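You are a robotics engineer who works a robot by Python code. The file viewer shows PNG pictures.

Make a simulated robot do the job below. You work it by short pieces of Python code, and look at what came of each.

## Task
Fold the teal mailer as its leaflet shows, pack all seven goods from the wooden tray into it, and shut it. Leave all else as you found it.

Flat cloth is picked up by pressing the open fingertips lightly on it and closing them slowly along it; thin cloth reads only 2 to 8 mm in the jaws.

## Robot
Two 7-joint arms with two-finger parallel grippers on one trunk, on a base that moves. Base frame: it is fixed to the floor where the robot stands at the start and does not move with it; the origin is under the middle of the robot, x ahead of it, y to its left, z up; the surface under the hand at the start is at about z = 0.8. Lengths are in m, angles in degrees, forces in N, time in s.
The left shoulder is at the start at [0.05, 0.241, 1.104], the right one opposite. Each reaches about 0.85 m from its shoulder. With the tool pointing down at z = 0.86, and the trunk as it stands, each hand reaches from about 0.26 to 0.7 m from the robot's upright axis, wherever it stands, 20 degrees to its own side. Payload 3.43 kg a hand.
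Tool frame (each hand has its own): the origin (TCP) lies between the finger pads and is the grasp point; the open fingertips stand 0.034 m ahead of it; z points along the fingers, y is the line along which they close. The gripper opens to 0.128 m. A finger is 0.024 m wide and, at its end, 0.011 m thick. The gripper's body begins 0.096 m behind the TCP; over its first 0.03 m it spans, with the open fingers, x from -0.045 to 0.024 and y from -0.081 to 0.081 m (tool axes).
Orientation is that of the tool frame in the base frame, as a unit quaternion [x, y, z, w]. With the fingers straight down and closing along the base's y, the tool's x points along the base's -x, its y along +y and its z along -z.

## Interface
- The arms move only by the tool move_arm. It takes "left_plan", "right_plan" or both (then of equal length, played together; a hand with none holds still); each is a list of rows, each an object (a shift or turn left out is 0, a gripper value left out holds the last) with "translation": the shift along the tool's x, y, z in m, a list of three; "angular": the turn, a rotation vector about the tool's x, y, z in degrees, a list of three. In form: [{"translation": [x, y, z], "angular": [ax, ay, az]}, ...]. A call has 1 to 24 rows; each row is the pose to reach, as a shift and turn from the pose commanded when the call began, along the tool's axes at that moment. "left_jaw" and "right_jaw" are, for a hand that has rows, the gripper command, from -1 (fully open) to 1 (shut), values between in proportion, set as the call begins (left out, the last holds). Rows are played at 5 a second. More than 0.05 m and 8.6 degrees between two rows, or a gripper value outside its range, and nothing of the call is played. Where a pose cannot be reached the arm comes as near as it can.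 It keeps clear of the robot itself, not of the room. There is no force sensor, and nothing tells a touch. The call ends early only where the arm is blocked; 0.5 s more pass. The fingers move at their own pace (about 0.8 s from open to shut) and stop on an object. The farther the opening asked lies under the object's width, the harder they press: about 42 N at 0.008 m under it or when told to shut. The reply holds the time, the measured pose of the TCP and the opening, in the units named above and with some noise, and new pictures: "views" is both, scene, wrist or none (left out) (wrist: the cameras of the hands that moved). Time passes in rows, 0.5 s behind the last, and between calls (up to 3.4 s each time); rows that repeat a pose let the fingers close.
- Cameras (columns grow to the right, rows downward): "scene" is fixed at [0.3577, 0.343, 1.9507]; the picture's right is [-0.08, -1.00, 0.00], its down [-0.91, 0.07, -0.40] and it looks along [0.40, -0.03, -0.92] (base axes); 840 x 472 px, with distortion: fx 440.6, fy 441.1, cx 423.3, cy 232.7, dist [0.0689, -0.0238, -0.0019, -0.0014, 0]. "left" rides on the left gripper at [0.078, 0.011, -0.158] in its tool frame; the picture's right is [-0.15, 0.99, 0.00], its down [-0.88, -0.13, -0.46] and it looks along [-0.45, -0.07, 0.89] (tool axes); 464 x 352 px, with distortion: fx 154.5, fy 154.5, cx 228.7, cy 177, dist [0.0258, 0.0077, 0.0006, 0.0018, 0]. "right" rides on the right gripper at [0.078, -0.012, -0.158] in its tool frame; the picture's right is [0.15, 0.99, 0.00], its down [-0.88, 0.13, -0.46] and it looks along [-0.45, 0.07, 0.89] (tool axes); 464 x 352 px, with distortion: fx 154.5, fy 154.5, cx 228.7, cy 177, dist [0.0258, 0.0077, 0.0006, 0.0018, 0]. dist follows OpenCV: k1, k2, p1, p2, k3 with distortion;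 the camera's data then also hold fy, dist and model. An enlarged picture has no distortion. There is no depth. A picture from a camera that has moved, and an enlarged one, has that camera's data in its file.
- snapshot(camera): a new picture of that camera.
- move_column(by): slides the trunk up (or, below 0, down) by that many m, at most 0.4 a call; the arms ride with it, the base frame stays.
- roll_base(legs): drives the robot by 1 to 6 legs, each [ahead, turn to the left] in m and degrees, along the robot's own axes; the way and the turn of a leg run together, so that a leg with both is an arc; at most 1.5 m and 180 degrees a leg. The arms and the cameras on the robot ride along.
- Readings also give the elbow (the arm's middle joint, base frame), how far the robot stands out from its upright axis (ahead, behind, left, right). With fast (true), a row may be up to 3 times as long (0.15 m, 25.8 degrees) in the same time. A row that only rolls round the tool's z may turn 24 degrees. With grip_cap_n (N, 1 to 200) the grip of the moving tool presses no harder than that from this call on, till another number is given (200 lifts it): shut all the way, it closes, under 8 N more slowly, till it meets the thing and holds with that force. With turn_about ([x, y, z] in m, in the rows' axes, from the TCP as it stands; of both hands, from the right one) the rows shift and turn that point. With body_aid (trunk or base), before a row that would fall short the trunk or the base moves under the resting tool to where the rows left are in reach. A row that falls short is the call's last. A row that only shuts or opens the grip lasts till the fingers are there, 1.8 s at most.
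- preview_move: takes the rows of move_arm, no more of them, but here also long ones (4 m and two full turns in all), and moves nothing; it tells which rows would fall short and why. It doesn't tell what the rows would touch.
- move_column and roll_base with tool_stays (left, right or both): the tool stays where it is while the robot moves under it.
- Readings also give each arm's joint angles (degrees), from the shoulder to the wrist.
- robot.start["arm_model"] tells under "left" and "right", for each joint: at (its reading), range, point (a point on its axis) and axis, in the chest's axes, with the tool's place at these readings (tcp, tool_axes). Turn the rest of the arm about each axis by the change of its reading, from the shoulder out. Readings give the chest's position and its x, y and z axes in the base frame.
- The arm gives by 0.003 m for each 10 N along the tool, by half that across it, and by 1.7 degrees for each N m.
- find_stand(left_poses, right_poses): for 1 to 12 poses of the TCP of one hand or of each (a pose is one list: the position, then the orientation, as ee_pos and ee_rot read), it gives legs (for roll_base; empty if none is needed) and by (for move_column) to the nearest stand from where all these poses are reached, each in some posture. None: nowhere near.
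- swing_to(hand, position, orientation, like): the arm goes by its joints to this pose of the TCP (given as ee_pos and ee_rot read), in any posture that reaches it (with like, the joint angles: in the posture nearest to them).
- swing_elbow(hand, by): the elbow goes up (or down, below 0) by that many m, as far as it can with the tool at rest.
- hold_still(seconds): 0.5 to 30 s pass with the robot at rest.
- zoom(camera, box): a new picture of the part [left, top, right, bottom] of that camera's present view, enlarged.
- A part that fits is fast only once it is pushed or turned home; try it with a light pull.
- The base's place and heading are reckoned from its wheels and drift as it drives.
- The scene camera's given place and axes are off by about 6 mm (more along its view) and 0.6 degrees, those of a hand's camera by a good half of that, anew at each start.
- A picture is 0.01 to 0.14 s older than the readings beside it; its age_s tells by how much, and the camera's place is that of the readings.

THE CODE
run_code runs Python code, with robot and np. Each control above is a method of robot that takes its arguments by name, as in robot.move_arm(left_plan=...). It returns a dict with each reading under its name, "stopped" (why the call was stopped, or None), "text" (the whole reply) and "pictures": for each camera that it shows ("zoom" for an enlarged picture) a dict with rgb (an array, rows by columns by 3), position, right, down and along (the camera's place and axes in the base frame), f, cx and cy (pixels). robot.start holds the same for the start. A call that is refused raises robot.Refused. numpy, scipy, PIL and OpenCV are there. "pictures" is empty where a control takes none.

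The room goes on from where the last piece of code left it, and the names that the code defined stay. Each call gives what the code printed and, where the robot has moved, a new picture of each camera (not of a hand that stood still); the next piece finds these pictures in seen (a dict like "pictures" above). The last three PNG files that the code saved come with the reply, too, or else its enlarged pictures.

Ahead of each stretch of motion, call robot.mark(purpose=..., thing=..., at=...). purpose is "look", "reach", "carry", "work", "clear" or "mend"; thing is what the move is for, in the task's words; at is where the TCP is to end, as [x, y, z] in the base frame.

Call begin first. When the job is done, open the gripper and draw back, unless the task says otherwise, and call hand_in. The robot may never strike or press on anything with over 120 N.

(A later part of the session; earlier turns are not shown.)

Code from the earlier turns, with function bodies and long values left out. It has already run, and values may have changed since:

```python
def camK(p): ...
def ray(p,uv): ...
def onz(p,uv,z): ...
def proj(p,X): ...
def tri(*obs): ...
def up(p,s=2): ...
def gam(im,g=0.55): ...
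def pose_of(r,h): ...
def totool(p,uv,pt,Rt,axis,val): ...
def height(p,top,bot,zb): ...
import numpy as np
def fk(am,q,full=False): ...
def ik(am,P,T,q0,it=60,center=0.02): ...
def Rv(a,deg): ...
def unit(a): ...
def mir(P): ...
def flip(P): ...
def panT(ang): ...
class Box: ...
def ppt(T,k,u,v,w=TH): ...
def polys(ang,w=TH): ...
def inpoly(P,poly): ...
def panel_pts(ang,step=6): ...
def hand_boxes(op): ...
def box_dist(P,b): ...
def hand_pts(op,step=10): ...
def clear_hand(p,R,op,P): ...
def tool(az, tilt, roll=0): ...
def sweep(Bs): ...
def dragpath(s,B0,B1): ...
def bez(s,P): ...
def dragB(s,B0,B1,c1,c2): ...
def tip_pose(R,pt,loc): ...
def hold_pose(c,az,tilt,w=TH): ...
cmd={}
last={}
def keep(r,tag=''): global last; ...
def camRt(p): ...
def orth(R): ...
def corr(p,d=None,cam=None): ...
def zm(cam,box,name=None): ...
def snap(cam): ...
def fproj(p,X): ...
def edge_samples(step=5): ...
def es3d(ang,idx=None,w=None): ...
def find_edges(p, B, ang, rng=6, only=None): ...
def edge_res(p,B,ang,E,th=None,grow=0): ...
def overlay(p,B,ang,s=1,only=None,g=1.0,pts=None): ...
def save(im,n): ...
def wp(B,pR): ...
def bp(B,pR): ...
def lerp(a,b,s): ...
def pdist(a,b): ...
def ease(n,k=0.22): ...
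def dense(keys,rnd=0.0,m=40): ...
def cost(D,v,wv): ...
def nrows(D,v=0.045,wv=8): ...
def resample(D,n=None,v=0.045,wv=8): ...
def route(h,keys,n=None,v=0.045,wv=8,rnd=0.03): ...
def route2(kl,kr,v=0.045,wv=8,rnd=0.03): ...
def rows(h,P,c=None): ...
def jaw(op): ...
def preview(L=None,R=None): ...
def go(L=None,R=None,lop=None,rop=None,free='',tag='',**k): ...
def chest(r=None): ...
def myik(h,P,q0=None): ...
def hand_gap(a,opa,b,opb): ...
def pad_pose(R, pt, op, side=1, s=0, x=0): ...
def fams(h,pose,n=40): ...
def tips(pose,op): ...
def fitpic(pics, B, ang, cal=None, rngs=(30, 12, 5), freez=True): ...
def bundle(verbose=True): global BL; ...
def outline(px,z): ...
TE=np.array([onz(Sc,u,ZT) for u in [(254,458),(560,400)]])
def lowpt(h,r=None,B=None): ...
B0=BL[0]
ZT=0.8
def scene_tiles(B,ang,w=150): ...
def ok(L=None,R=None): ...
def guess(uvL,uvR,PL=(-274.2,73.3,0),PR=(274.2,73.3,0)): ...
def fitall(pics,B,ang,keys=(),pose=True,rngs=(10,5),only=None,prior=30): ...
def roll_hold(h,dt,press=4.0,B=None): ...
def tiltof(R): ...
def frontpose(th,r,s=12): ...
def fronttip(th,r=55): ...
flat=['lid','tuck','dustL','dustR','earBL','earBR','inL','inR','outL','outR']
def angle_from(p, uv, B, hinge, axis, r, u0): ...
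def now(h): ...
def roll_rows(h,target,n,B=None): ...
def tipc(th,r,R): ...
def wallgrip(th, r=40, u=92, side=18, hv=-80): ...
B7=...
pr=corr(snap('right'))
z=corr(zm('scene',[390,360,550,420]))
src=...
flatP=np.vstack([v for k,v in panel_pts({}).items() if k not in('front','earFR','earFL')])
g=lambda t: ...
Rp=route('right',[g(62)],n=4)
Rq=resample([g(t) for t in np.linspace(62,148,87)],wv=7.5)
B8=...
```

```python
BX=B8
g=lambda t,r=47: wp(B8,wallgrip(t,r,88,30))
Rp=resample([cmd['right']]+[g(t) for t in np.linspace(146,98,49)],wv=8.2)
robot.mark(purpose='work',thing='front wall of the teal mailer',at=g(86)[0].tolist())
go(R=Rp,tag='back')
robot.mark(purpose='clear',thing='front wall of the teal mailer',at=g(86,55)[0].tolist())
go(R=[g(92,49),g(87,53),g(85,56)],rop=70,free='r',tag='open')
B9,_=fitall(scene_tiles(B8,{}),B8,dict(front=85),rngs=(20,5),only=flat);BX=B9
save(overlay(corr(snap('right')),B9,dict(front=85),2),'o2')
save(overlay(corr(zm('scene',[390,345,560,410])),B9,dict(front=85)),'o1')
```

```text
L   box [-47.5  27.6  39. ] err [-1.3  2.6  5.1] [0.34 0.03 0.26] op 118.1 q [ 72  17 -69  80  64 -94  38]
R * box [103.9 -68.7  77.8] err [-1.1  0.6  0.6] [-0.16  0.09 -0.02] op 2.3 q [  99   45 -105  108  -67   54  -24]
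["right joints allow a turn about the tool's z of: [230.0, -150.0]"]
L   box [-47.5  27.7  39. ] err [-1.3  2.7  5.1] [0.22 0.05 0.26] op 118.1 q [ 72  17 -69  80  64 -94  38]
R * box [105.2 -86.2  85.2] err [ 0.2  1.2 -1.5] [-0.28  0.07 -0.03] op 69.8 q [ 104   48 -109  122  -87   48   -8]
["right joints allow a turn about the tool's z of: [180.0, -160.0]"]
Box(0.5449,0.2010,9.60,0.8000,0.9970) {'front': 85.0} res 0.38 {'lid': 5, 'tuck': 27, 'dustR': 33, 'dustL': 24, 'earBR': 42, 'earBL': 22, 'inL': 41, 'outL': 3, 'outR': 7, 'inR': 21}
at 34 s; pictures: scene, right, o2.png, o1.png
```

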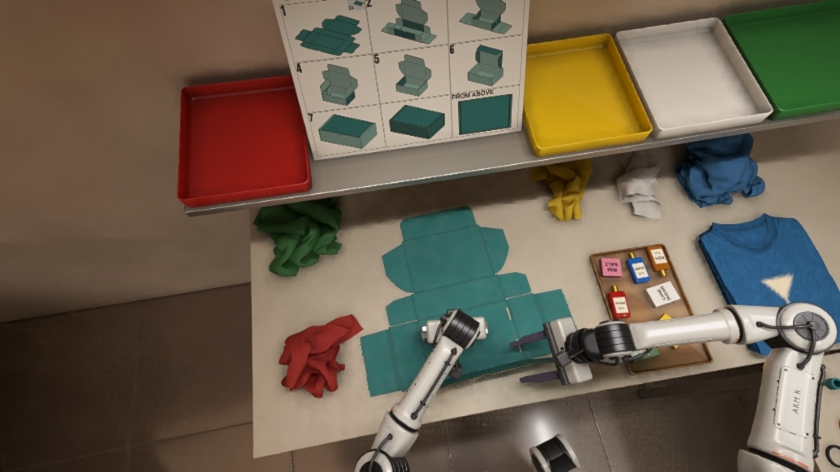

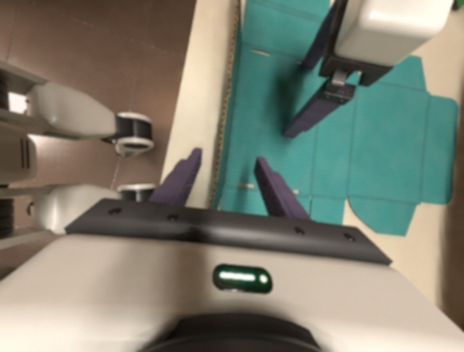

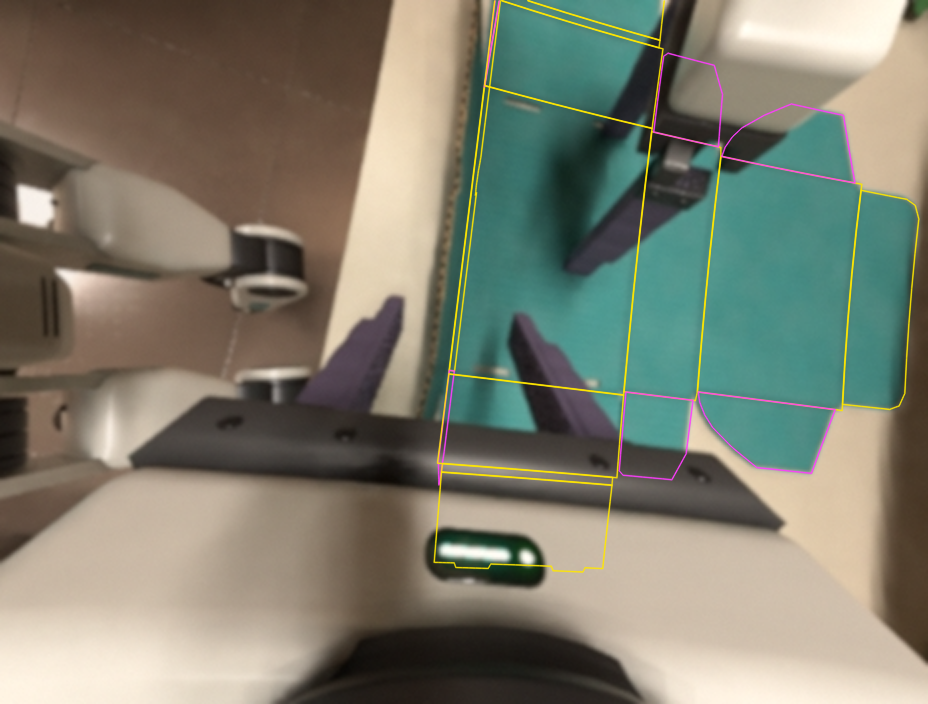

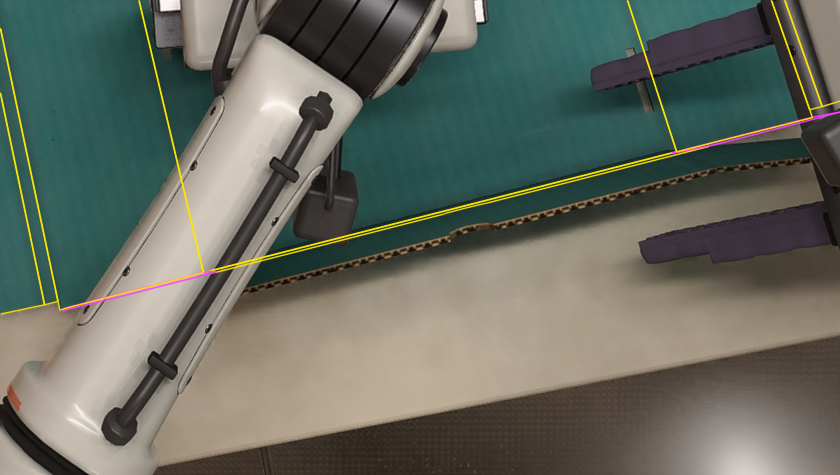

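```python
pr=corr(snap('right'))
print([angle_from(pr,uv,B9,(0,-80,1.5),(-1,0,0),72.3,(0,-1,0)) for uv in [(222,125),(228,75),(219,165)]])
def eargrip(th,ph,lam,a=30,b=48):
    # right back ear; fingertip centre at a from the ear hinge, b from the wall hinge; camera toward the lid side
    T=panT(dict(back=th,earBR=ph));Re,te=T['earBR']
    tip=Re@np.array([121+a,80+b,1.5])+te
    l=np.radians(lam);z=-(np.array([np.sin(l),np.cos(l),0]));x=np.array([np.cos(l),-np.sin(l),0])*-1
    R=Re@np.stack([x,np.cross(z,x),z],1);return tip-R[:,2]*34,R
def eargrip2(th,ph,lam,a=30,b=48):
    p,R=eargrip(th,ph,lam,a,b);return p,R@Rv((0,0,1),180)
def phi(th): return np.interp(th,[0,30,90,148],[75,58,5,-30])
def tablepts():
    g=np.mgrid[-600:600:10,-200:400:10].reshape(2,-1).T;return np.c_[g,np.zeros(len(g))]
TP=tablepts()
def minw(p,R,op): return round(float((hand_pts(op)@R.T+p)[:,2].min()),1)
for f in (eargrip,eargrip2):
  for lam in (72,):
    print(f.__name__,lam)
    for th in (0,20,45,70,90,110,130,148):
        p,R=f(th,phi(th),lam);pp=panel_pts(dict(back=th,earBR=phi(th),front=75))
        H=hand_pts(3)@R.T+p
        print(th,np.round(p),'z',R[:,2].round(2),'x',R[:,0].round(2),'minw',minw(p,R,3),'over tray',round(H[H[:,0]>330,2].min()) if (H[:,0]>330).any() else None,clear_hand(p,R,3,np.vstack([v for k,v in pp.items() if k not in('earBR',)])))
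for Bc in (Box(0.49,0.19,10),Box(0.492,0.185,14),Box(0.50,0.18,17)):
    print(Bc,'edge',Bc.b(TE)[:,:2].round().tolist(),sweep([Bc]))
    for f in (eargrip,eargrip2):
        P=[wp(Bc,f(th,phi(th),72)) for th in np.linspace(0,148,16)]
        P0=dense([cmd['right'],P[0]],m=8)
        q=myik('right',P0+P)[len(P0):];print(np.round(q[[0,3,6,9,12,15]]).astype(int))
```

```text
[[73.25], [73.0], [75.25]]
eargrip 72
0 [137. 139.  62.] z [-0.25 -0.31 -0.92] x [-0.08  0.95 -0.3 ] minw 23.7 over tray None (26.3, 'f+0')
20 [149. 116.  74.] z [-0.42  0.   -0.91] x [-0.14  0.99  0.07] minw 37.2 over tray None (26.3, 'f+0')
45 [165.  90.  74.] z [-0.68  0.25 -0.69] x [-0.22  0.83  0.52] minw 37.9 over tray 142 (26.3, 'f+0')
70 [179.  77.  65.] z [-0.88  0.24 -0.42] x [-0.29  0.44  0.85] minw 36.4 over tray 76 (26.3, 'f+0')
90 [183.  75.  60.] z [-0.95  0.08 -0.31] x [-0.31  0.03  0.95] minw 38.1 over tray 57 (26.3, 'f+0')
110 [183.  67.  59.] z [-0.94 -0.   -0.33] x [-0.31 -0.36  0.88] minw 33.1 over tray 52 (26.3, 'f+0')
130 [180.  58.  59.] z [-0.9  -0.04 -0.44] x [-0.29 -0.69  0.66] minw 29.0 over tray 60 (26.3, 'f+0')
148 [175.  47.  59.] z [-0.82  0.01 -0.57] x [-0.27 -0.89  0.37] minw 26.0 over tray 82 (24.6, 'f-0')
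eargrip2 72
0 [137. 139.  62.] z [-0.25 -0.31 -0.92] x [ 0.08 -0.95  0.3 ] minw 23.7 over tray None (26.3, 'f-0')
20 [149. 116.  74.] z [-0.42  0.   -0.91] x [ 0.14 -0.99 -0.07] minw 37.2 over tray None (26.3, 'f+0')
45 [165.  90.  74.] z [-0.68  0.25 -0.69] x [ 0.22 -0.83 -0.52] minw 37.9 over tray 137 (26.3, 'f+0')
70 [179.  77.  65.] z [-0.88  0.24 -0.42] x [ 0.29 -0.44 -0.85] minw 30.6 over tray 31 (26.3, 'f+0')
90 [183.  75.  60.] z [-0.95  0.08 -0.31] x [ 0.31 -0.03 -0.95] minw 10.0 over tray 10 (26.3, 'f+0')
110 [183.  67.  59.] z [-0.94 -0.   -0.33] x [ 0.31  0.36 -0.88] minw 9.1 over tray 9 (26.3, 'f+0')
130 [180.  58.  59.] z [-0.9  -0.04 -0.44] x [ 0.29  0.69 -0.66] minw 29.0 over tray 39 (26.3, 'f+0')
148 [175.  47.  59.] z [-0.82  0.01 -0.57] x [ 0.27  0.89 -0.37] minw 26.0 over tray 82 (24.6, 'f+0')
Box(0.4900,0.1900,10.00,0.8000,1.0000) edge [[-554.0, -75.0], [169.0, -130.0]] {'red': [70], 'tray': [78], 'green': [146], 'yellow': [168]}
[[  89   16  -95   40  -64   94   31    0    0]
 [  84   49  -86   96  -83   61   41    0    0]
 [  59   66  -72  108  -70   32  -11    0    0]
 [  38   59  -50   92  -43   49  -81    0    0]
 [  38   54  -44   89  -52   61 -108    0    0]
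 [  39   56  -43  101  -71   61 -120    0    0]]
[[  87   16  -89   40  -70   96 -148    0    0]
 [  80   49  -80   96  -86   63 -139    0    0]
 [  34   58  -40  108  -84   46 -170    0   16]
 [  18   25    2   93  -88   84 -170    0   74]
 [  23   24    2   89  -90   93 -170    0  106]
 [  25   36  -13  102  -92   83 -170    1  125]]
Box(0.4920,0.1850,14.00,0.8000,1.0000) edge [[-564.0, -36.0], [154.0, -143.0]] {'red': [73], 'tray': [71], 'green': [146], 'yellow': [178]}
[[  89    8  -94   26  -66   98   22    0    0]
 [  84   47  -86   91  -79   62   33    0    0]
 [  58   63  -69  101  -64   38  -20    0    0]
 [  42   55  -51   85  -44   57  -82    0    0]
 [  43   51  -46   81  -51   68 -111    0    0]
 [  43   53  -45   94  -68   66 -126    0    0]]
[[  87    9  -88   26  -72   99 -158    0    0]
 [  79   46  -78   91  -83   66 -147    0    0]
 [  32   50  -30  101  -85   57 -170    0   23]
 [  24   23    2   85  -88   89 -170    0   78]
 [  29   23    0   81  -89   97 -170    1  111]
 [  29   34  -13   95  -91   88 -170    1  130]]
Box(0.5000,0.1800,17.00,0.8000,1.0000) edge [[-572.0, -13.0], [139.0, -157.0]] {'red': [75], 'tray': [65], 'green': [143], 'yellow': [183]}
[[  88    4  -91   16  -71  101   15    8    1]
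 [  83   44  -84   85  -77   65   26    0    0]
 [  58   59  -66   95  -61   44  -26    0    0]
 [  46   51  -52   76  -44   64  -85    0    0]
 [  48   47  -49   73  -50   74 -115    0    0]
 [  48   50  -47   87  -66   71 -131    0    0]]
[[  88   -4  -87    4  -76  104 -170   22    1]
 [  84  -21  -93    4  -86   97 -170  153   39]
 [  92  -21  -88    4  -84   96 -170  189   62]
 [ 106  -21  -86    4  -84   96 -170  272   86]
 [ 118  -21  -86    4  -85   95 -170  366  105]
 [ 127  -21  -86    4  -87   94 -170  435  125]]
at 34 s; pictures: none, as the robot has not moved
```

```python
BT=Box(0.492,0.187,12,ZT,B0.sc)
def blend(Ba,Bb,s): return Box(Ba.x+(Bb.x-Ba.x)*s,Ba.y+(Bb.y-Ba.y)*s,Ba.hd+(Bb.hd-Ba.hd)*s,ZT,Ba.sc)
gp=wallgrip(88,50,88,26)
Rp=route('right',[wp(B9,gp)],n=4)
relL=bp(B9,cmd['left'])
ss=ease(6)
Lq=[cmd['left']]*4+[wp(blend(B9,BT,s),relL) for s in ss];Rq=Rp+[wp(blend(B9,BT,s),gp) for s in ss]
print(np.round(myik('right',Rq)[-1]),np.round(myik('left',Lq)[-1]),sweep([BT]))
if ok(Lq,Rq):
    robot.mark(purpose='carry',thing='teal mailer',at=Rq[-1][0].tolist())
    BX=BT;go(Lq,Rq,rop=0,tag='pull')
    B10,_=fitall(scene_tiles(BT,{}),BT,dict(front=88),rngs=(30,10,5),only=flat);BX=B10;print(lowpt('left'))
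```

```text
[ 83.  49. -84. 128. -93.  67.  -4.   0.   0.] [ 87.  25. -93.  96.  79. -81.  55.   0.   0.] {'red': [72], 'tray': [75], 'green': [147], 'yellow': [173]}
L * box [-47.3  28.   38.6] err [-1.1  3.5  4.7] [ 0.44 -0.06 -0.08] op 118.0 q [ 68  22 -69  95  63 -97  49]
R * box [102.2 -82.6  81.8] err [-0.7  0.2 -0.2] [ 0.56  0.14 -0.66] op 2.2 q [ 105   47 -110  128  -89   51   -2]
["left joints allow a turn about the tool's z of: [220.0, -130.0]", "right joints allow a turn about the tool's z of: [190.0, -170.0]"]
Box(0.4963,0.1860,10.97,0.8000,0.9970) {'front': 88.0} res 0.43 {'lid': 5, 'tuck': 72, 'dustR': 34, 'dustL': 23, 'earBR': 27, 'earBL': 22, 'inL': 38, 'outR': 1, 'inR': 25}
[[   8.051     8.6677    2.8875]
 [  11.5713   32.0791    7.2501]
 [-108.9933   26.2637    2.9067]
 [-105.473    49.6751    7.2693]]
at 36 s; pictures: scene, right, left, 199_zoom.png, 200_zoom.png, 201_zoom.png
```

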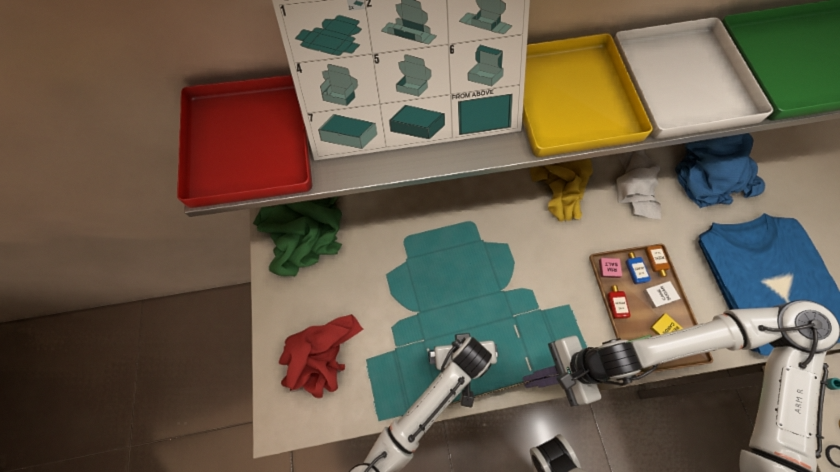

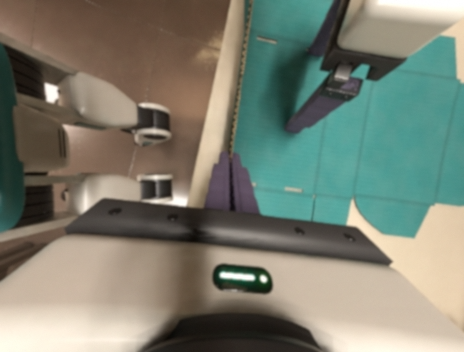

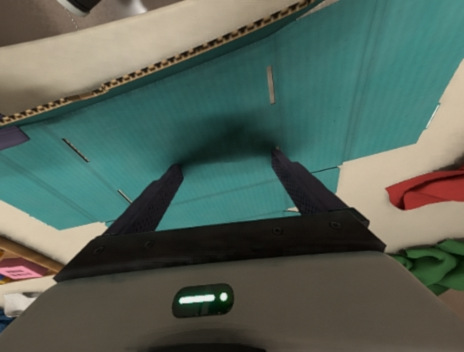

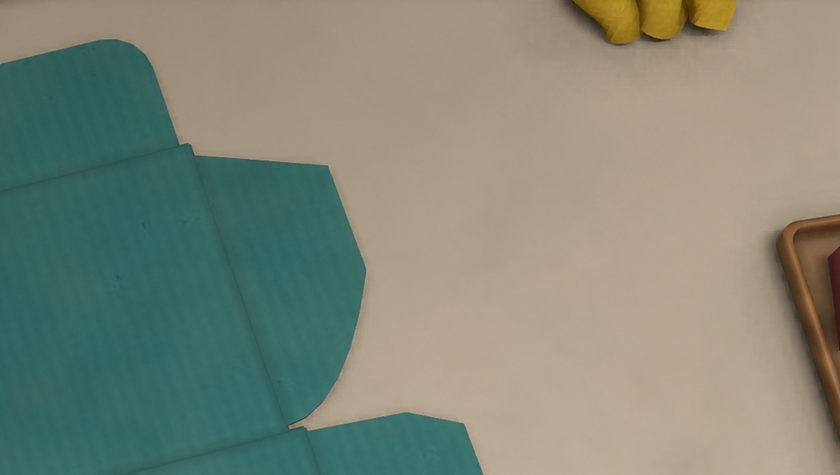

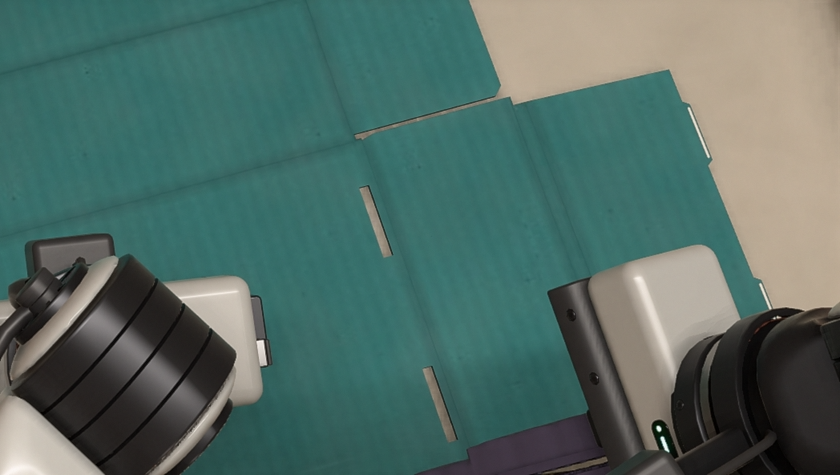

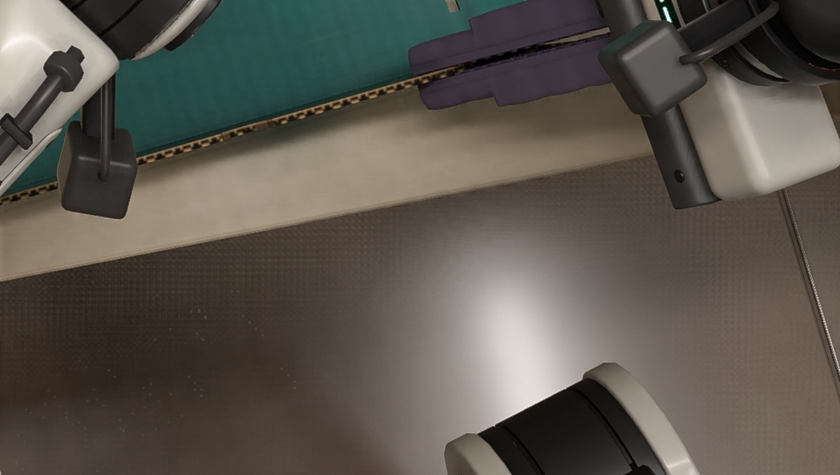

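```python
def blank_png(): save(np.zeros((8,8,3),np.uint8),'none')
RL8=Rv((0,1,0),8)@tool(0,0,180)
OPE=64
def lifter(u,v,w,R=RL8,op=OPE,side=1): return pad_pose(R,(u,v,w),op,side=side)
cur=bp(B10,cmd['right'])
pre=lifter(202,113,0)
k=[(cur[0]-cur[1][:,2]*48+[0,-3,0],cur[1]),lerp((cur[0]+[40,60,60],cur[1]),(pre[0]+[0,-60,80],pre[1]),0.5),(pre[0]+[0,-4,30],pre[1]),(pre[0]+[0,0,4],pre[1])]
Rp=[cmd['right']]+route('right',[wp(B10,x) for x in k],rnd=0.03)+[wp(B10,(pre[0]+[0,0,-0.3],pre[1]))]
pp=panel_pts(dict(front=78,earFR=-8));allP=np.vstack(list(pp.values()))
print(len(Rp),[clear_hand(*bp(B10,p),OPE,allP)[0] for p in Rp],[hand_gap(pose_of(last,'left'),118,p,OPE)[0] for p in Rp][::3])
if ok(None,Rp):
    robot.mark(purpose='reach',thing='back right ear of the teal mailer',at=Rp[-1][0].tolist())
    go(R=Rp,rop=OPE,tag='pre ear');print(lowpt('right'))
    R5=[zm('right',b) for b in ([150,90,310,211],[60,40,220,161])]
    B11,_=fitall(scene_tiles(B10,{}),B10,dict(front=75),rngs=(10,5),only=flat);BX=B11
    save(np.hstack([overlay(corr(p),B11,dict(front=75),pts=tips(pose_of(last,'right'),last['right_grip_width'])) for p in R5]),'o1')
```

```text
18 [21.5, 22.4, 21.8, 19.2, 19.6, 24.3, 37.9, 55.3, 72.7, 76.8, 66.7, 56.2, 46.1, 38.1, 31.7, 18.1, 7.8, 7.1] [65.1, 85.4, 91.8, 86.7, 104.9, 117.1]
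L   box [-49.6  22.8  38.5] err [-1.1  3.2  4.6] [ 0.44 -0.07  0.03] op 118.0 q [ 69  22 -68  96  63 -98  49]
R * box [175.  112.9  40.3] err [-0.1 -0.1  2.5] [-0.16 -0.15  0.09] op 63.7 q [ 103   30 -118   78  -68   67   49]
["right joints allow a turn about the tool's z of: [130.0, -220.0]"]
[[138.6553 124.7671  10.8682]
 [138.6926 100.6941  10.9364]
 [201.9505 124.8406   2.1409]
 [201.9878 100.7676   2.2091]]
Box(0.4957,0.1858,11.03,0.8000,0.9970) {'front': 75.0} res 0.51 {'lid': 5, 'tuck': 70, 'dustR': 34, 'dustL': 24, 'earBR': 10, 'earBL': 22, 'inL': 39, 'outR': 11, 'inR': 43}
at 41 s; pictures: scene, right, o1.png
```

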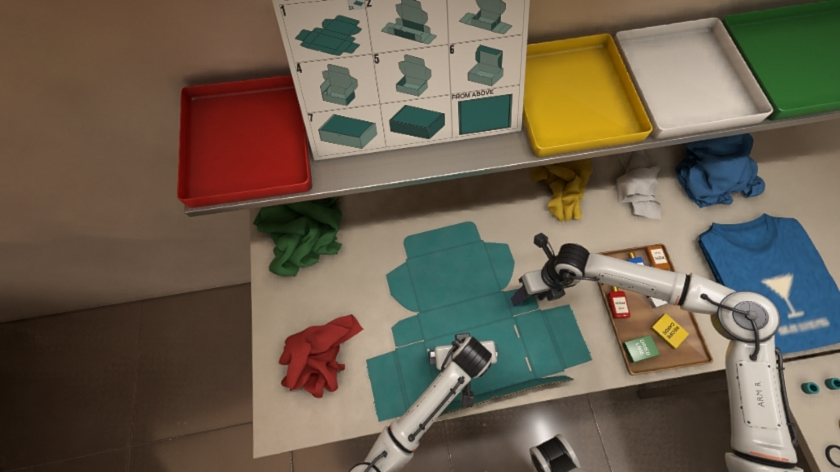

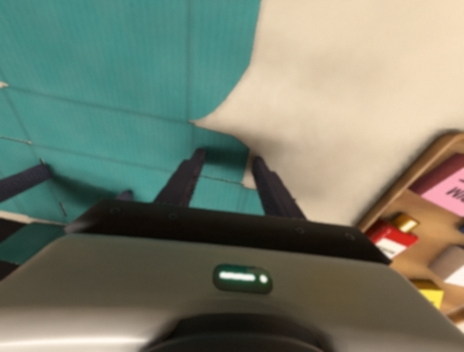

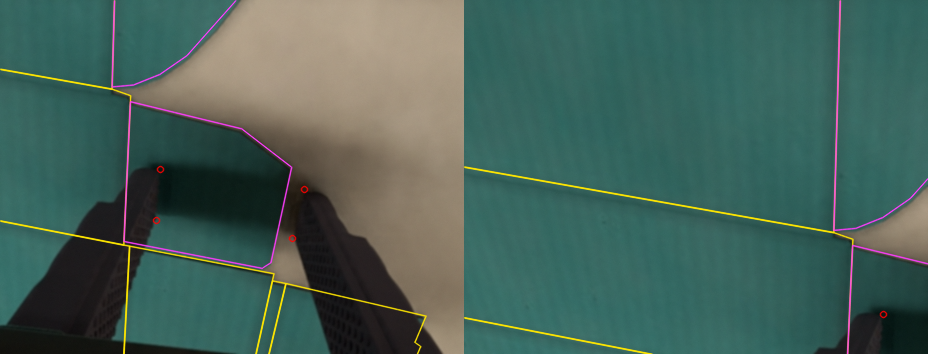

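```python
a=now('right');print((a[0]-cmd['right'][0])*1000@BX.R)
LAM=72;BB=43
def Rt(t): return Rv((0,1,0),t)@tool(0,0,180)
fin=eargrip(0,75,LAM,30,BB)
def earE(ph,r,t,lean=0):
    f=np.radians(ph);R=Rv((1,0,0),-lean)@Rt(t);return lifter(121+r*np.cos(f),113+lean*0.5,1.0+r*np.sin(f),R)
seq=[lifter(198,113,-0.3,Rt(5)),lifter(194.5,113,-0.3,Rt(4)),lifter(192.6,113,0,Rt(4)),earE(1.5,71.3,4),earE(6,70.8,5),earE(13,70.2,7),earE(22,69.5,10),earE(32,68.5,13,2),earE(41,66,15,6)]
seq+=[lerp(seq[-1],fin,s) for s in (0.4,0.8,1.0)]
print([np.round(s[0]) for s in seq[-5:]],fin[1][:,2],seq[8][1][:,2])
Rp=[wp(B11,s) for s in seq]
if ok(None,Rp):
    robot.mark(purpose='work',thing='back right ear of the teal mailer',at=Rp[-1][0].tolist())
    go(R=Rp,tag='lift ear')
    B12,_=fitall(scene_tiles(B11,{}),B11,dict(front=75,earBR=50),rngs=(20,5),only=[k for k in flat if k!='earBR']);BX=B12
    save(overlay(corr(snap('right')),B12,dict(front=75,earBR=50),2),'o1')
```

```text
[ 0.2959 -0.2392  2.5958]
[array([156., 115.,  78.]), array([149., 120.,  85.]), array([144., 126.,  76.]), array([139., 131.,  66.]), array([137., 134.,  62.])] [-0.2462 -0.309  -0.9187] [-0.2588 -0.101  -0.9606]
L   box [-49.4  23.4  39.5] err [-0.9  3.1  5.6] [ 0.21 -0.04  0.15] op 117.9 q [ 69  22 -68  96  63 -98  49]
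R * box [136.8 133.9  60.9] err [-0.3  0.4 -0.8] [-0.05 -0.28 -0.01] op 63.7 q [  93   13 -109   36  -52   91   26]
["right joints allow a turn about the tool's z of: [150.0, -200.0]"]
Box(0.4954,0.1866,11.32,0.8000,0.9970) {'front': 75.0, 'earBR': 50.0} res 0.50 {'lid': 5, 'tuck': 70, 'dustR': 26, 'dustL': 25, 'earBL': 22, 'inL': 37, 'outR': 11, 'inR': 41}
at 44 s; pictures: scene, right, o1.png
```

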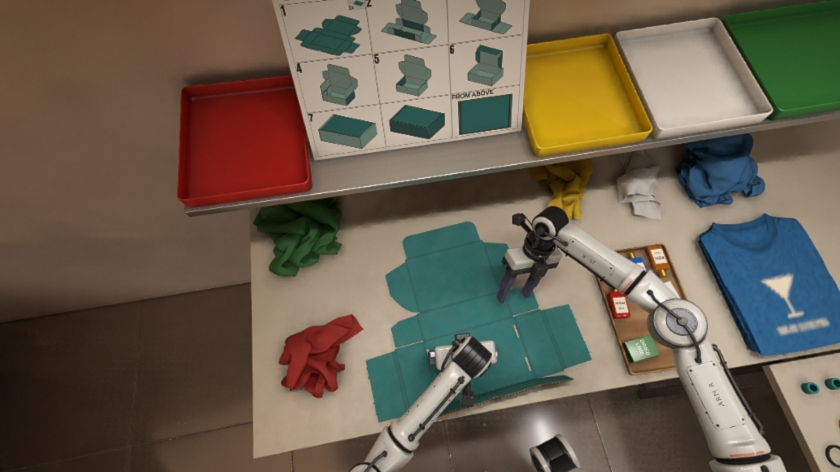

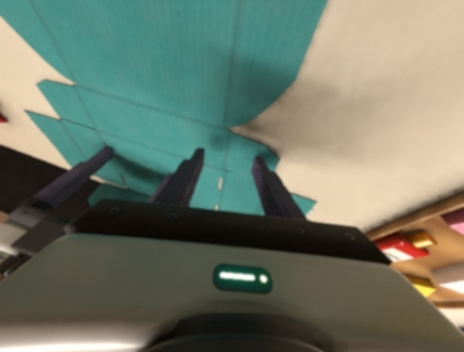

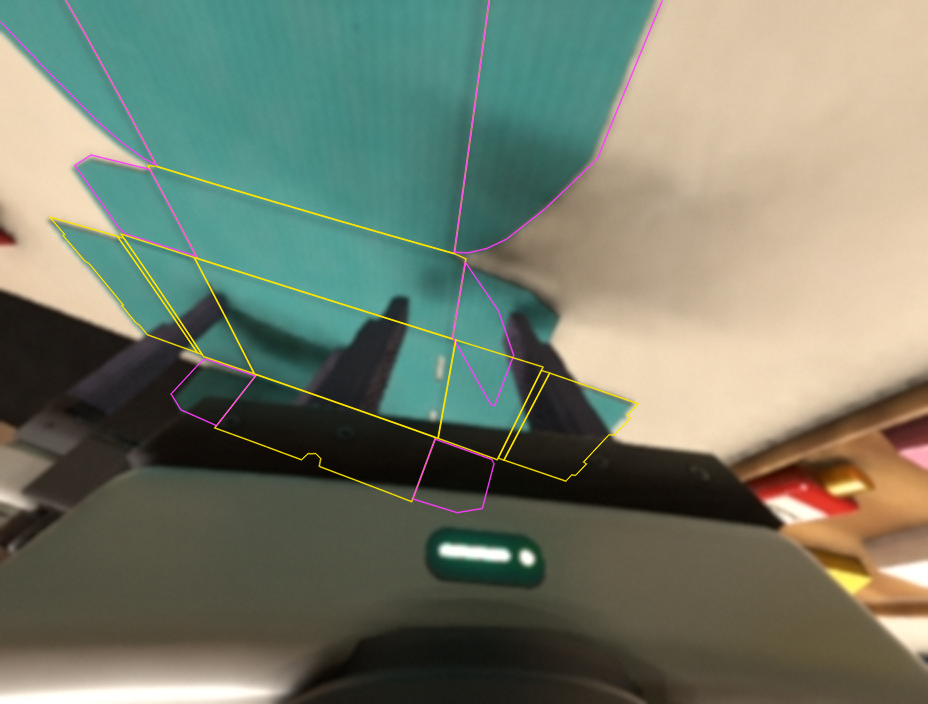

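```python
z=zm('right',[215,110,305,178]);z2=zm('scene',[495,275,565,315])
save(np.hstack([overlay(corr(z),B12,dict(front=75),g=0.7),gam(z['rgb'],.7)]),'o1');save(overlay(corr(z2),B12,dict(front=75),g=0.7),'o2')
fitall([z,z2],B12,dict(front=75),keys=['earBR'],pose=False,only=['earBR'])
```

```text
Box(0.4954,0.1866,11.32,0.8000,0.9970) {'front': 75.0, 'earBR': 5.2} res 0.36 {'earBR': 15}
at 44 s; pictures: o1.png, o2.png
```

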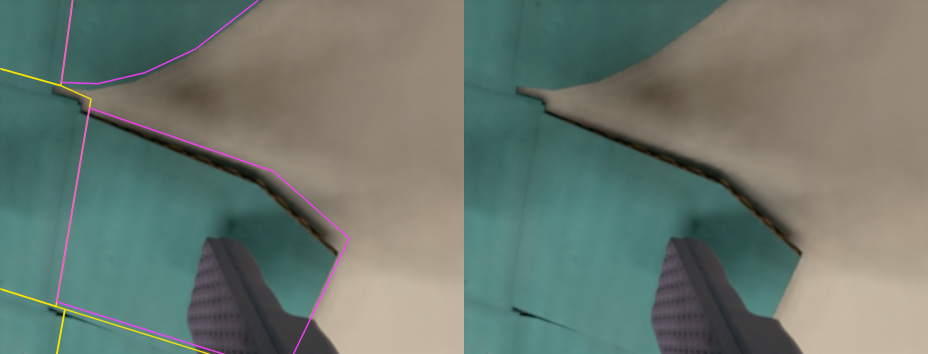

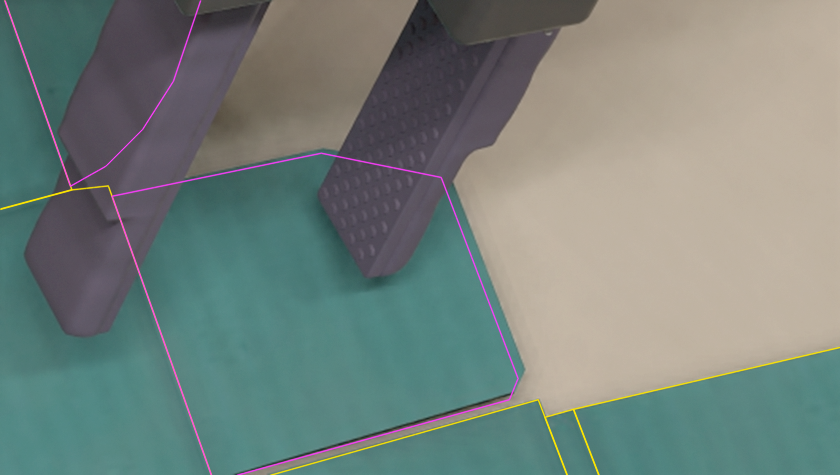

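```python
B12,_=fitall(scene_tiles(B12,{}),B12,dict(front=75),rngs=(6,4),only=[k for k in flat if k!='earBR']);BX=B12
cmd['right']=lerp(cmd['right'],pose_of(last,'right'),0.4)
def E(u,w,t,lean=0): return lifter(u,113+lean*0.5,w,Rv((1,0,0),-lean)@Rt(t))
k=[E(190,24,13,6),E(201,16,12),E(199,2.0,12)]
Ra=route('right',[wp(B12,x) for x in k],n=5,rnd=0.008)
seq=[E(194,2.0,12),E(191.5,3.5,14),E(190,9,18),E(187.5,17,21),E(183,26,23),E(176,32,22,4)]
seq+=[lerp(seq[-1],fin,s) for s in (0.4,0.8,1.0)]
Rp=Ra+[wp(B12,s) for s in seq]
pp=panel_pts(dict(earBR=5.5));print([clear_hand(*bp(B12,p),OPE,pp['earBR'])[0] for p in Ra])
if ok(None,Rp):
    robot.mark(purpose='mend',thing='back right ear of the teal mailer',at=Rp[-1][0].tolist())
    go(R=Rp,tag='lift ear 2')
    B13,_=fitall(scene_tiles(B12,{}),B12,dict(front=75,earBR=50),rngs=(20,5),only=[k for k in flat if k!='earBR']);BX=B13
    save(overlay(corr(snap('right')),B13,dict(front=75,earBR=50),2),'o1')
```

```text
Box(0.4954,0.1866,11.32,0.8000,0.9970) {'front': 75.0} res 0.50 {'lid': 5, 'tuck': 71, 'dustR': 26, 'dustL': 25, 'earBL': 22, 'outL': 1, 'inL': 37, 'outR': 13, 'inR': 41}
[10.0, 10.4, 11.7, 8.8, 6.0]
L   box [-49.   23.7  39.5] err [-1.5  2.9  5.6] [-0.02 -0.02  0.38] op 117.9 q [ 68  22 -69  95  63 -98  49]
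R * box [136.7 134.1  62.2] err [-0.5  0.6  0.5] [-0.36 -0.09 -0.04] op 63.8 q [  93   13 -109   35  -52   91   26]
["right joints allow a turn about the tool's z of: [150.0, -200.0]"]
Box(0.4953,0.1891,12.58,0.8000,0.9970) {'front': 75.0, 'earBR': 50.0} res 0.50 {'lid': 5, 'tuck': 69, 'dustR': 30, 'dustL': 26, 'earBL': 22, 'inL': 38, 'outR': 19, 'inR': 40}
at 47 s; pictures: scene, o1.png
```

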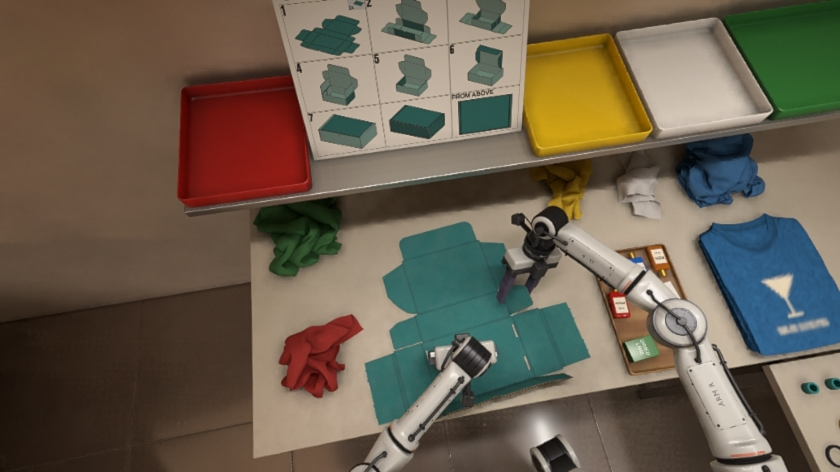

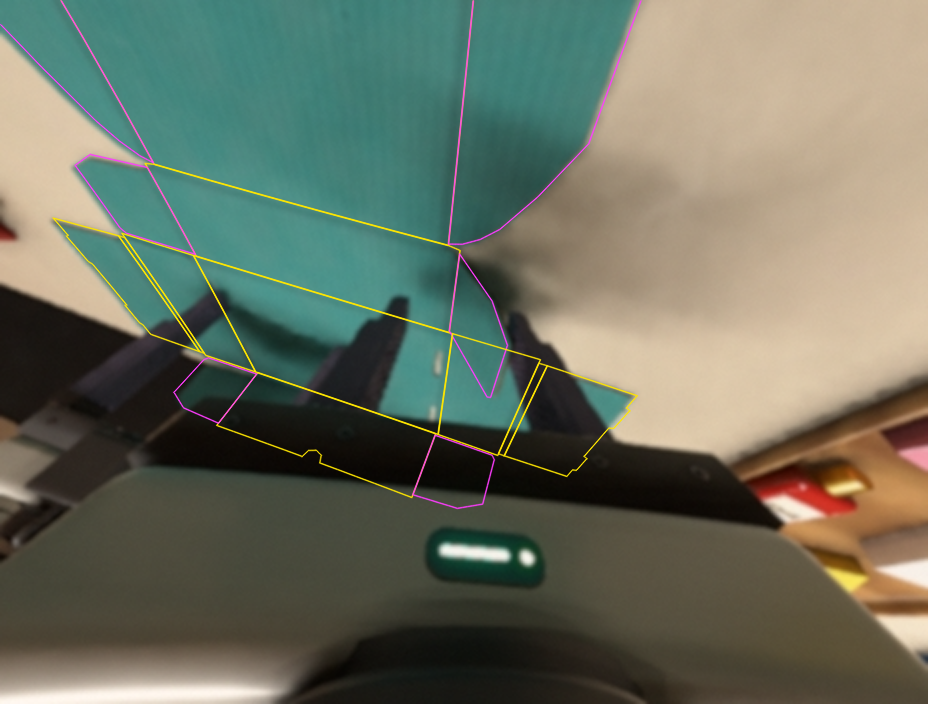

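```python
def phi(th): return np.interp(th,[0,30,90,152],[75,58,6,-28])
gb=lambda th,ph=None: wp(B13,eargrip(th,phi(th) if ph is None else ph,LAM,30,BB))
Rc=route('right',[gb(0)],n=2);Rc+=[Rc[-1]]*2
Rq=resample([gb(t) for t in np.linspace(0,152,77)],wv=8.2)
Rb=resample([gb(t,np.interp(t,[82,152],[12,-28])) for t in np.linspace(152,82,36)],wv=8.2)
curL=bp(B13,cmd['left'])
away=(np.array([-272,5,75.]),curL[1])
Lw=route('left',[wp(B13,(curL[0]+[0,0,22],curL[1])),wp(B13,(curL[0]+[-30,0,34],curL[1])),wp(B13,away)],n=9,rnd=0.01)
Rall=Rc+Rq;Lall=[cmd['left']]*4+Lw;Lall+=[Lw[-1]]*(len(Rall)-len(Lall))
ths=[0]*4+[np.degrees(np.arctan2(*(B13.R.T@p[1]@np.array([np.sin(np.radians(LAM)),0,-np.cos(np.radians(LAM))]))[[2,1]]))%360 for p in Rq]
print(len(Rall),len(Rb),np.round(ths))
for l,t in list(zip(Lall,ths))[4::2]:
    pp=panel_pts(dict(back=t,front=75));print(round(t),clear_hand(*bp(B13,l),118,np.vstack([v for k,v in pp.items() if k not in('floor','outL','inL','stripL')])),end=' ')
print([minw(*eargrip(t,phi(t),LAM,30,BB),3) for t in(90,120,152)])
print(ok(Lall,Rall))
```

```text
32 12 [  0.   0.   0.   0.   2.   5.   8.  13.  18.  25.  31.  37.  43.  50.  56.  62.  68.  74.  80.  86.  92.  99. 106. 113. 120. 127. 134. 139. 144. 147. 150.
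 152.]
2 (32.5, 'f+0') 8 (48.3, 'f+0') 18 (61.9, 'f+0') 31 (77.2, 'f-0') 43 (75.1, 'f-0') 56 (75.1, 'f-0') 68 (75.1, 'f-0') 80 (75.1, 'f-0') 92 (68.1, 'f-0') 106 (34.8, 'body') 120 (22.6, 'f-1') 134 (23.2, 'f-1') 144 (26.8, 'f-1') 150 (27.0, 'f-0') [33.1, 25.8, 20.6]
True
at 47 s; pictures: scene
```

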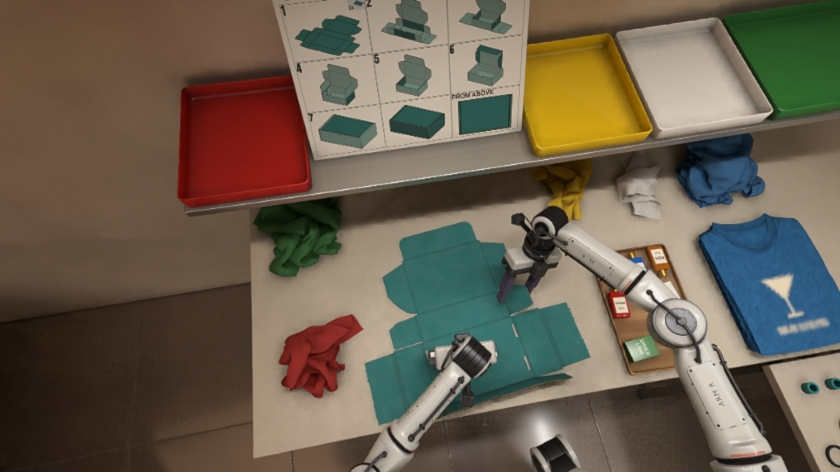

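```python
robot.mark(purpose='work',thing='back wall of the teal mailer',at=Rall[-1][0].tolist())
go(Lall[:19],Rall[:19],rop=0,free='l',tag='back1')
B14,an=fitall(scene_tiles(B13,{}),B13,dict(front=75,back=80),rngs=(20,5),only=['inL','inR','outL','outR']);BX=B14
save(overlay(corr(zm('scene',[340,220,620,430])),B14,dict(front=75,back=80,earBR=phi(80))),'o1')
```

```text
L * box [-272.7    4.6   74.3] err [-0.7 -0.4 -0.7] [ 0.1  -0.02  0.15] op 117.9 q [ 67  54 -58 100  74 -95  24]
R * box [182.3  73.   57.7] err [ 1.1 -0.8  0.7] [-0.14  0.32  0.15] op 2.0 q [ 54  62 -72  93 -33  40 -76]
["left joints allow a turn about the tool's z of: [190.0, -150.0]", "right joints allow a turn about the tool's z of: [290.0, -110.0]"]
Box(0.4958,0.1884,12.51,0.8000,0.9970) {'front': 75.0, 'back': 80.0} res 0.24 {'inL': 30, 'outL': 8, 'outR': 14, 'inR': 25}
at 51 s; pictures: scene, right, left, o1.png
```

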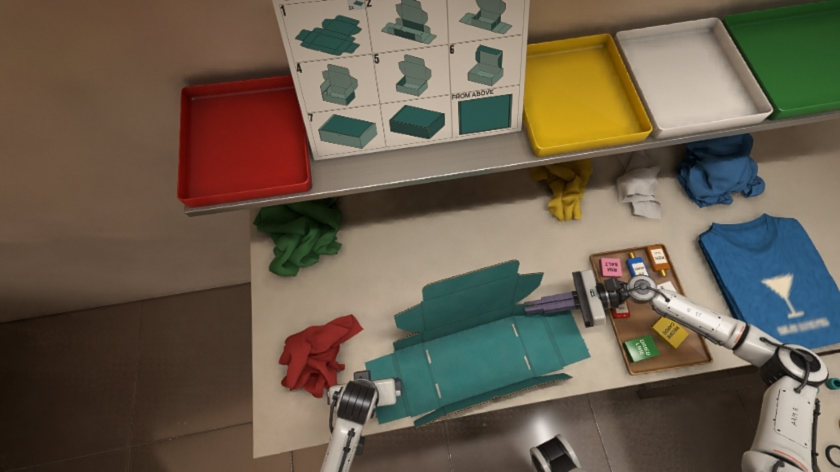

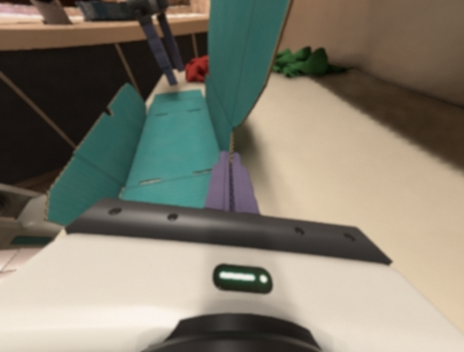

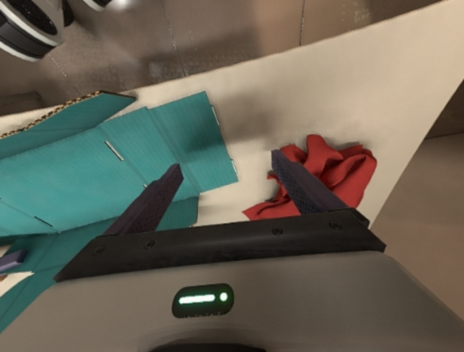

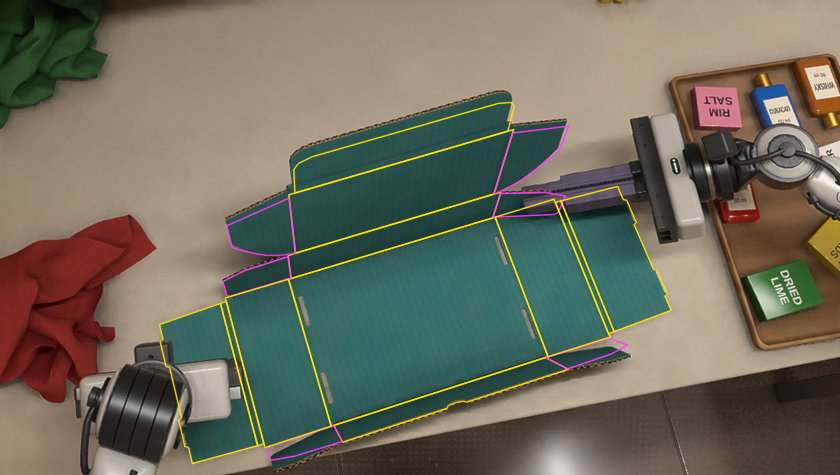

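```python
pr=corr(snap('right'));print('front',[angle_from(pr,uv,B14,(0,-80,1.5),(-1,0,0),72.3,(0,-1,0)) for uv in [(78,147),(115,95)]])
go(R=Rall[19:],tag='back2')
save(overlay(corr(zm('scene',[340,240,620,450])),B14,dict(front=72,back=152,earBR=-28)),'o1')
```

```text
front [[31.25, 76.0], [35.0, 73.0]]
L   box [-273.3    3.5   74.4] err [-0.3 -0.6 -0.4] [ 0.07 -0.01  0.1 ] op 117.9 q [ 67  54 -58 100  74 -96  24]
R * box [174.6  48.5  57.2] err [-0.7  2.2  4.7] [-1.75  1.52  0.32] op 2.7 q [  54   60  -64   95  -55   52 -135]
["right joints allow a turn about the tool's z of: [350.0, -40.0]"]
at 55 s; pictures: scene, right, o1.png
```

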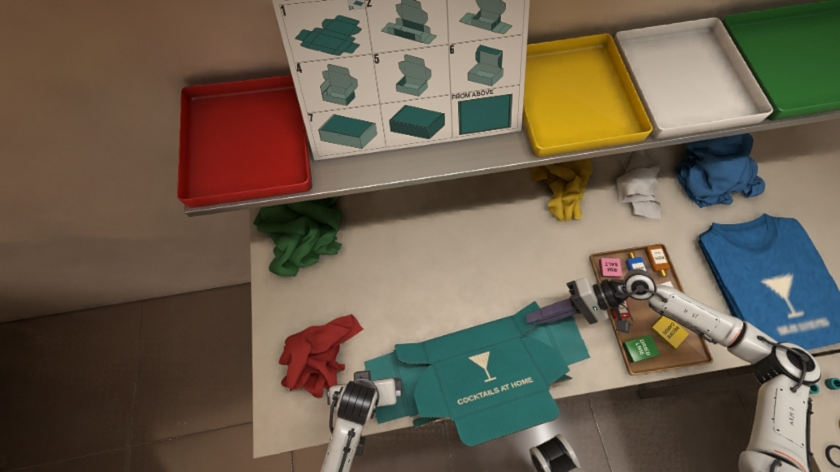

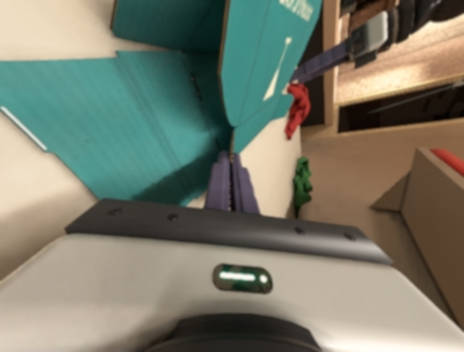

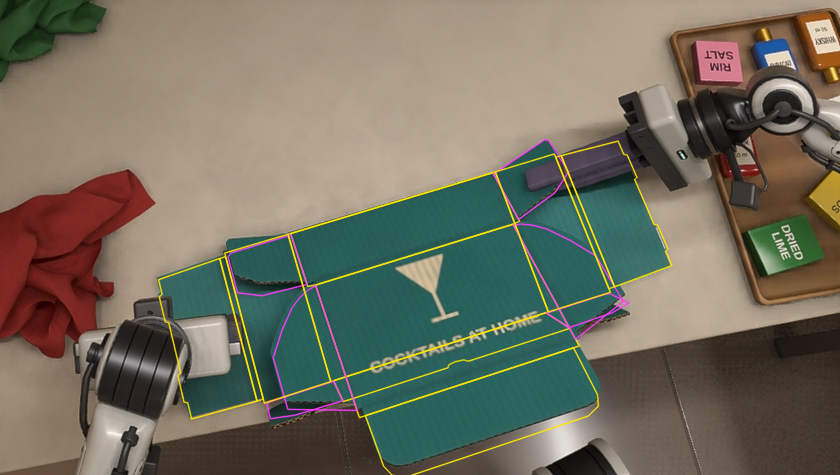

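```python
gb=lambda th,ph,a=30: wp(B14,eargrip(th,ph,LAM,a,BB))
Rb=resample([cmd['right']]+[gb(t,np.interp(t,[80,152],[6,-28])) for t in np.linspace(150,80,36)],wv=8.2)
robot.mark(purpose='work',thing='back wall of the teal mailer',at=Rb[-1][0].tolist())
go(R=Rb,tag='back3')
HL=hold_pose((-47,-2),-6,10,w=3.2)
p,R=bp(B14,cmd['right']);out=(p-R[:,2]*62,R)
Rp=[cmd['right']]+route('right',[wp(B14,out)],n=5)
Lp=route('left',[wp(B14,(HL[0]+[-15,0,30],HL[1])),wp(B14,(HL[0]+[0,0,6],HL[1]))],n=8,rnd=0.02)+[wp(B14,(HL[0]+[0,0,-5],HL[1]))]
Rp+=[Rp[-1]]*(len(Lp)-len(Rp))
pp=panel_pts(dict(back=85,front=75));print([clear_hand(*bp(B14,l),118,np.vstack([v for k,v in pp.items() if k not in('floor','outL','inL','stripL')]))[0] for l in Lp])
if ok(Lp,Rp):
    robot.mark(purpose='reach',thing='floor of the teal mailer',at=Lp[-1][0].tolist())
    go(Lp,Rp,rop=40,free='r',tag='rehold');print(lowpt('left'))
    B15,an=fitall(scene_tiles(B14,{}),B14,dict(front=73,back=75),rngs=(20,5),only=['inL','inR','outL','outR']);BX=B15
    save(overlay(corr(zm('scene',[340,220,620,430])),B15,dict(front=73,back=75)),'o1')
    save(overlay(corr(snap('right')),B15,dict(front=73,back=75),2),'o2')
```

```text
L   box [-273.8    3.6   74.8] err [-0.8 -0.5  0. ] [ 0.07 -0.01  0.1 ] op 117.9 q [ 67  54 -58 101  74 -95  24]
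R * box [183.2  84.2  55.3] err [ 0.2  1.3 -0.1] [0.21 0.16 0.33] op 2.1 q [ 56  56 -71  80 -31  55 -82]
["right joints allow a turn about the tool's z of: [290.0, -100.0]"]
[71.7, 67.3, 61.5, 55.9, 53.0, 53.7, 53.2, 52.0, 51.2]
L * box [-46.3   3.   38.9] err [ 0.  -0.9  5.1] [ 0.34 -0.04 -0.06] op 118.0 q [  67   23  -68  100   62 -100   56]
R * box [241.   81.5  74.9] err [-0.7  1.3 -0.3] [0.21 0.03 0.23] op 40.0 q [ 56  61 -68  77 -29  63 -84]
["left joints allow a turn about the tool's z of: [230.0, -130.0]", "right joints allow a turn about the tool's z of: [280.0, -100.0]"]
[[  11.9051   -8.921     3.2156]
 [  14.4051   14.6284    7.5393]
 [-105.7928    3.577     3.1991]
 [-103.2927   27.1264    7.5228]]
Box(0.5003,0.1906,11.07,0.8000,0.9970) {'front': 73.0, 'back': 75.0} res 0.14 {'outL': 8, 'inL': 40, 'outR': 15, 'inR': 29}
at 60 s; pictures: scene, right, left, o1.png, o2.png
```

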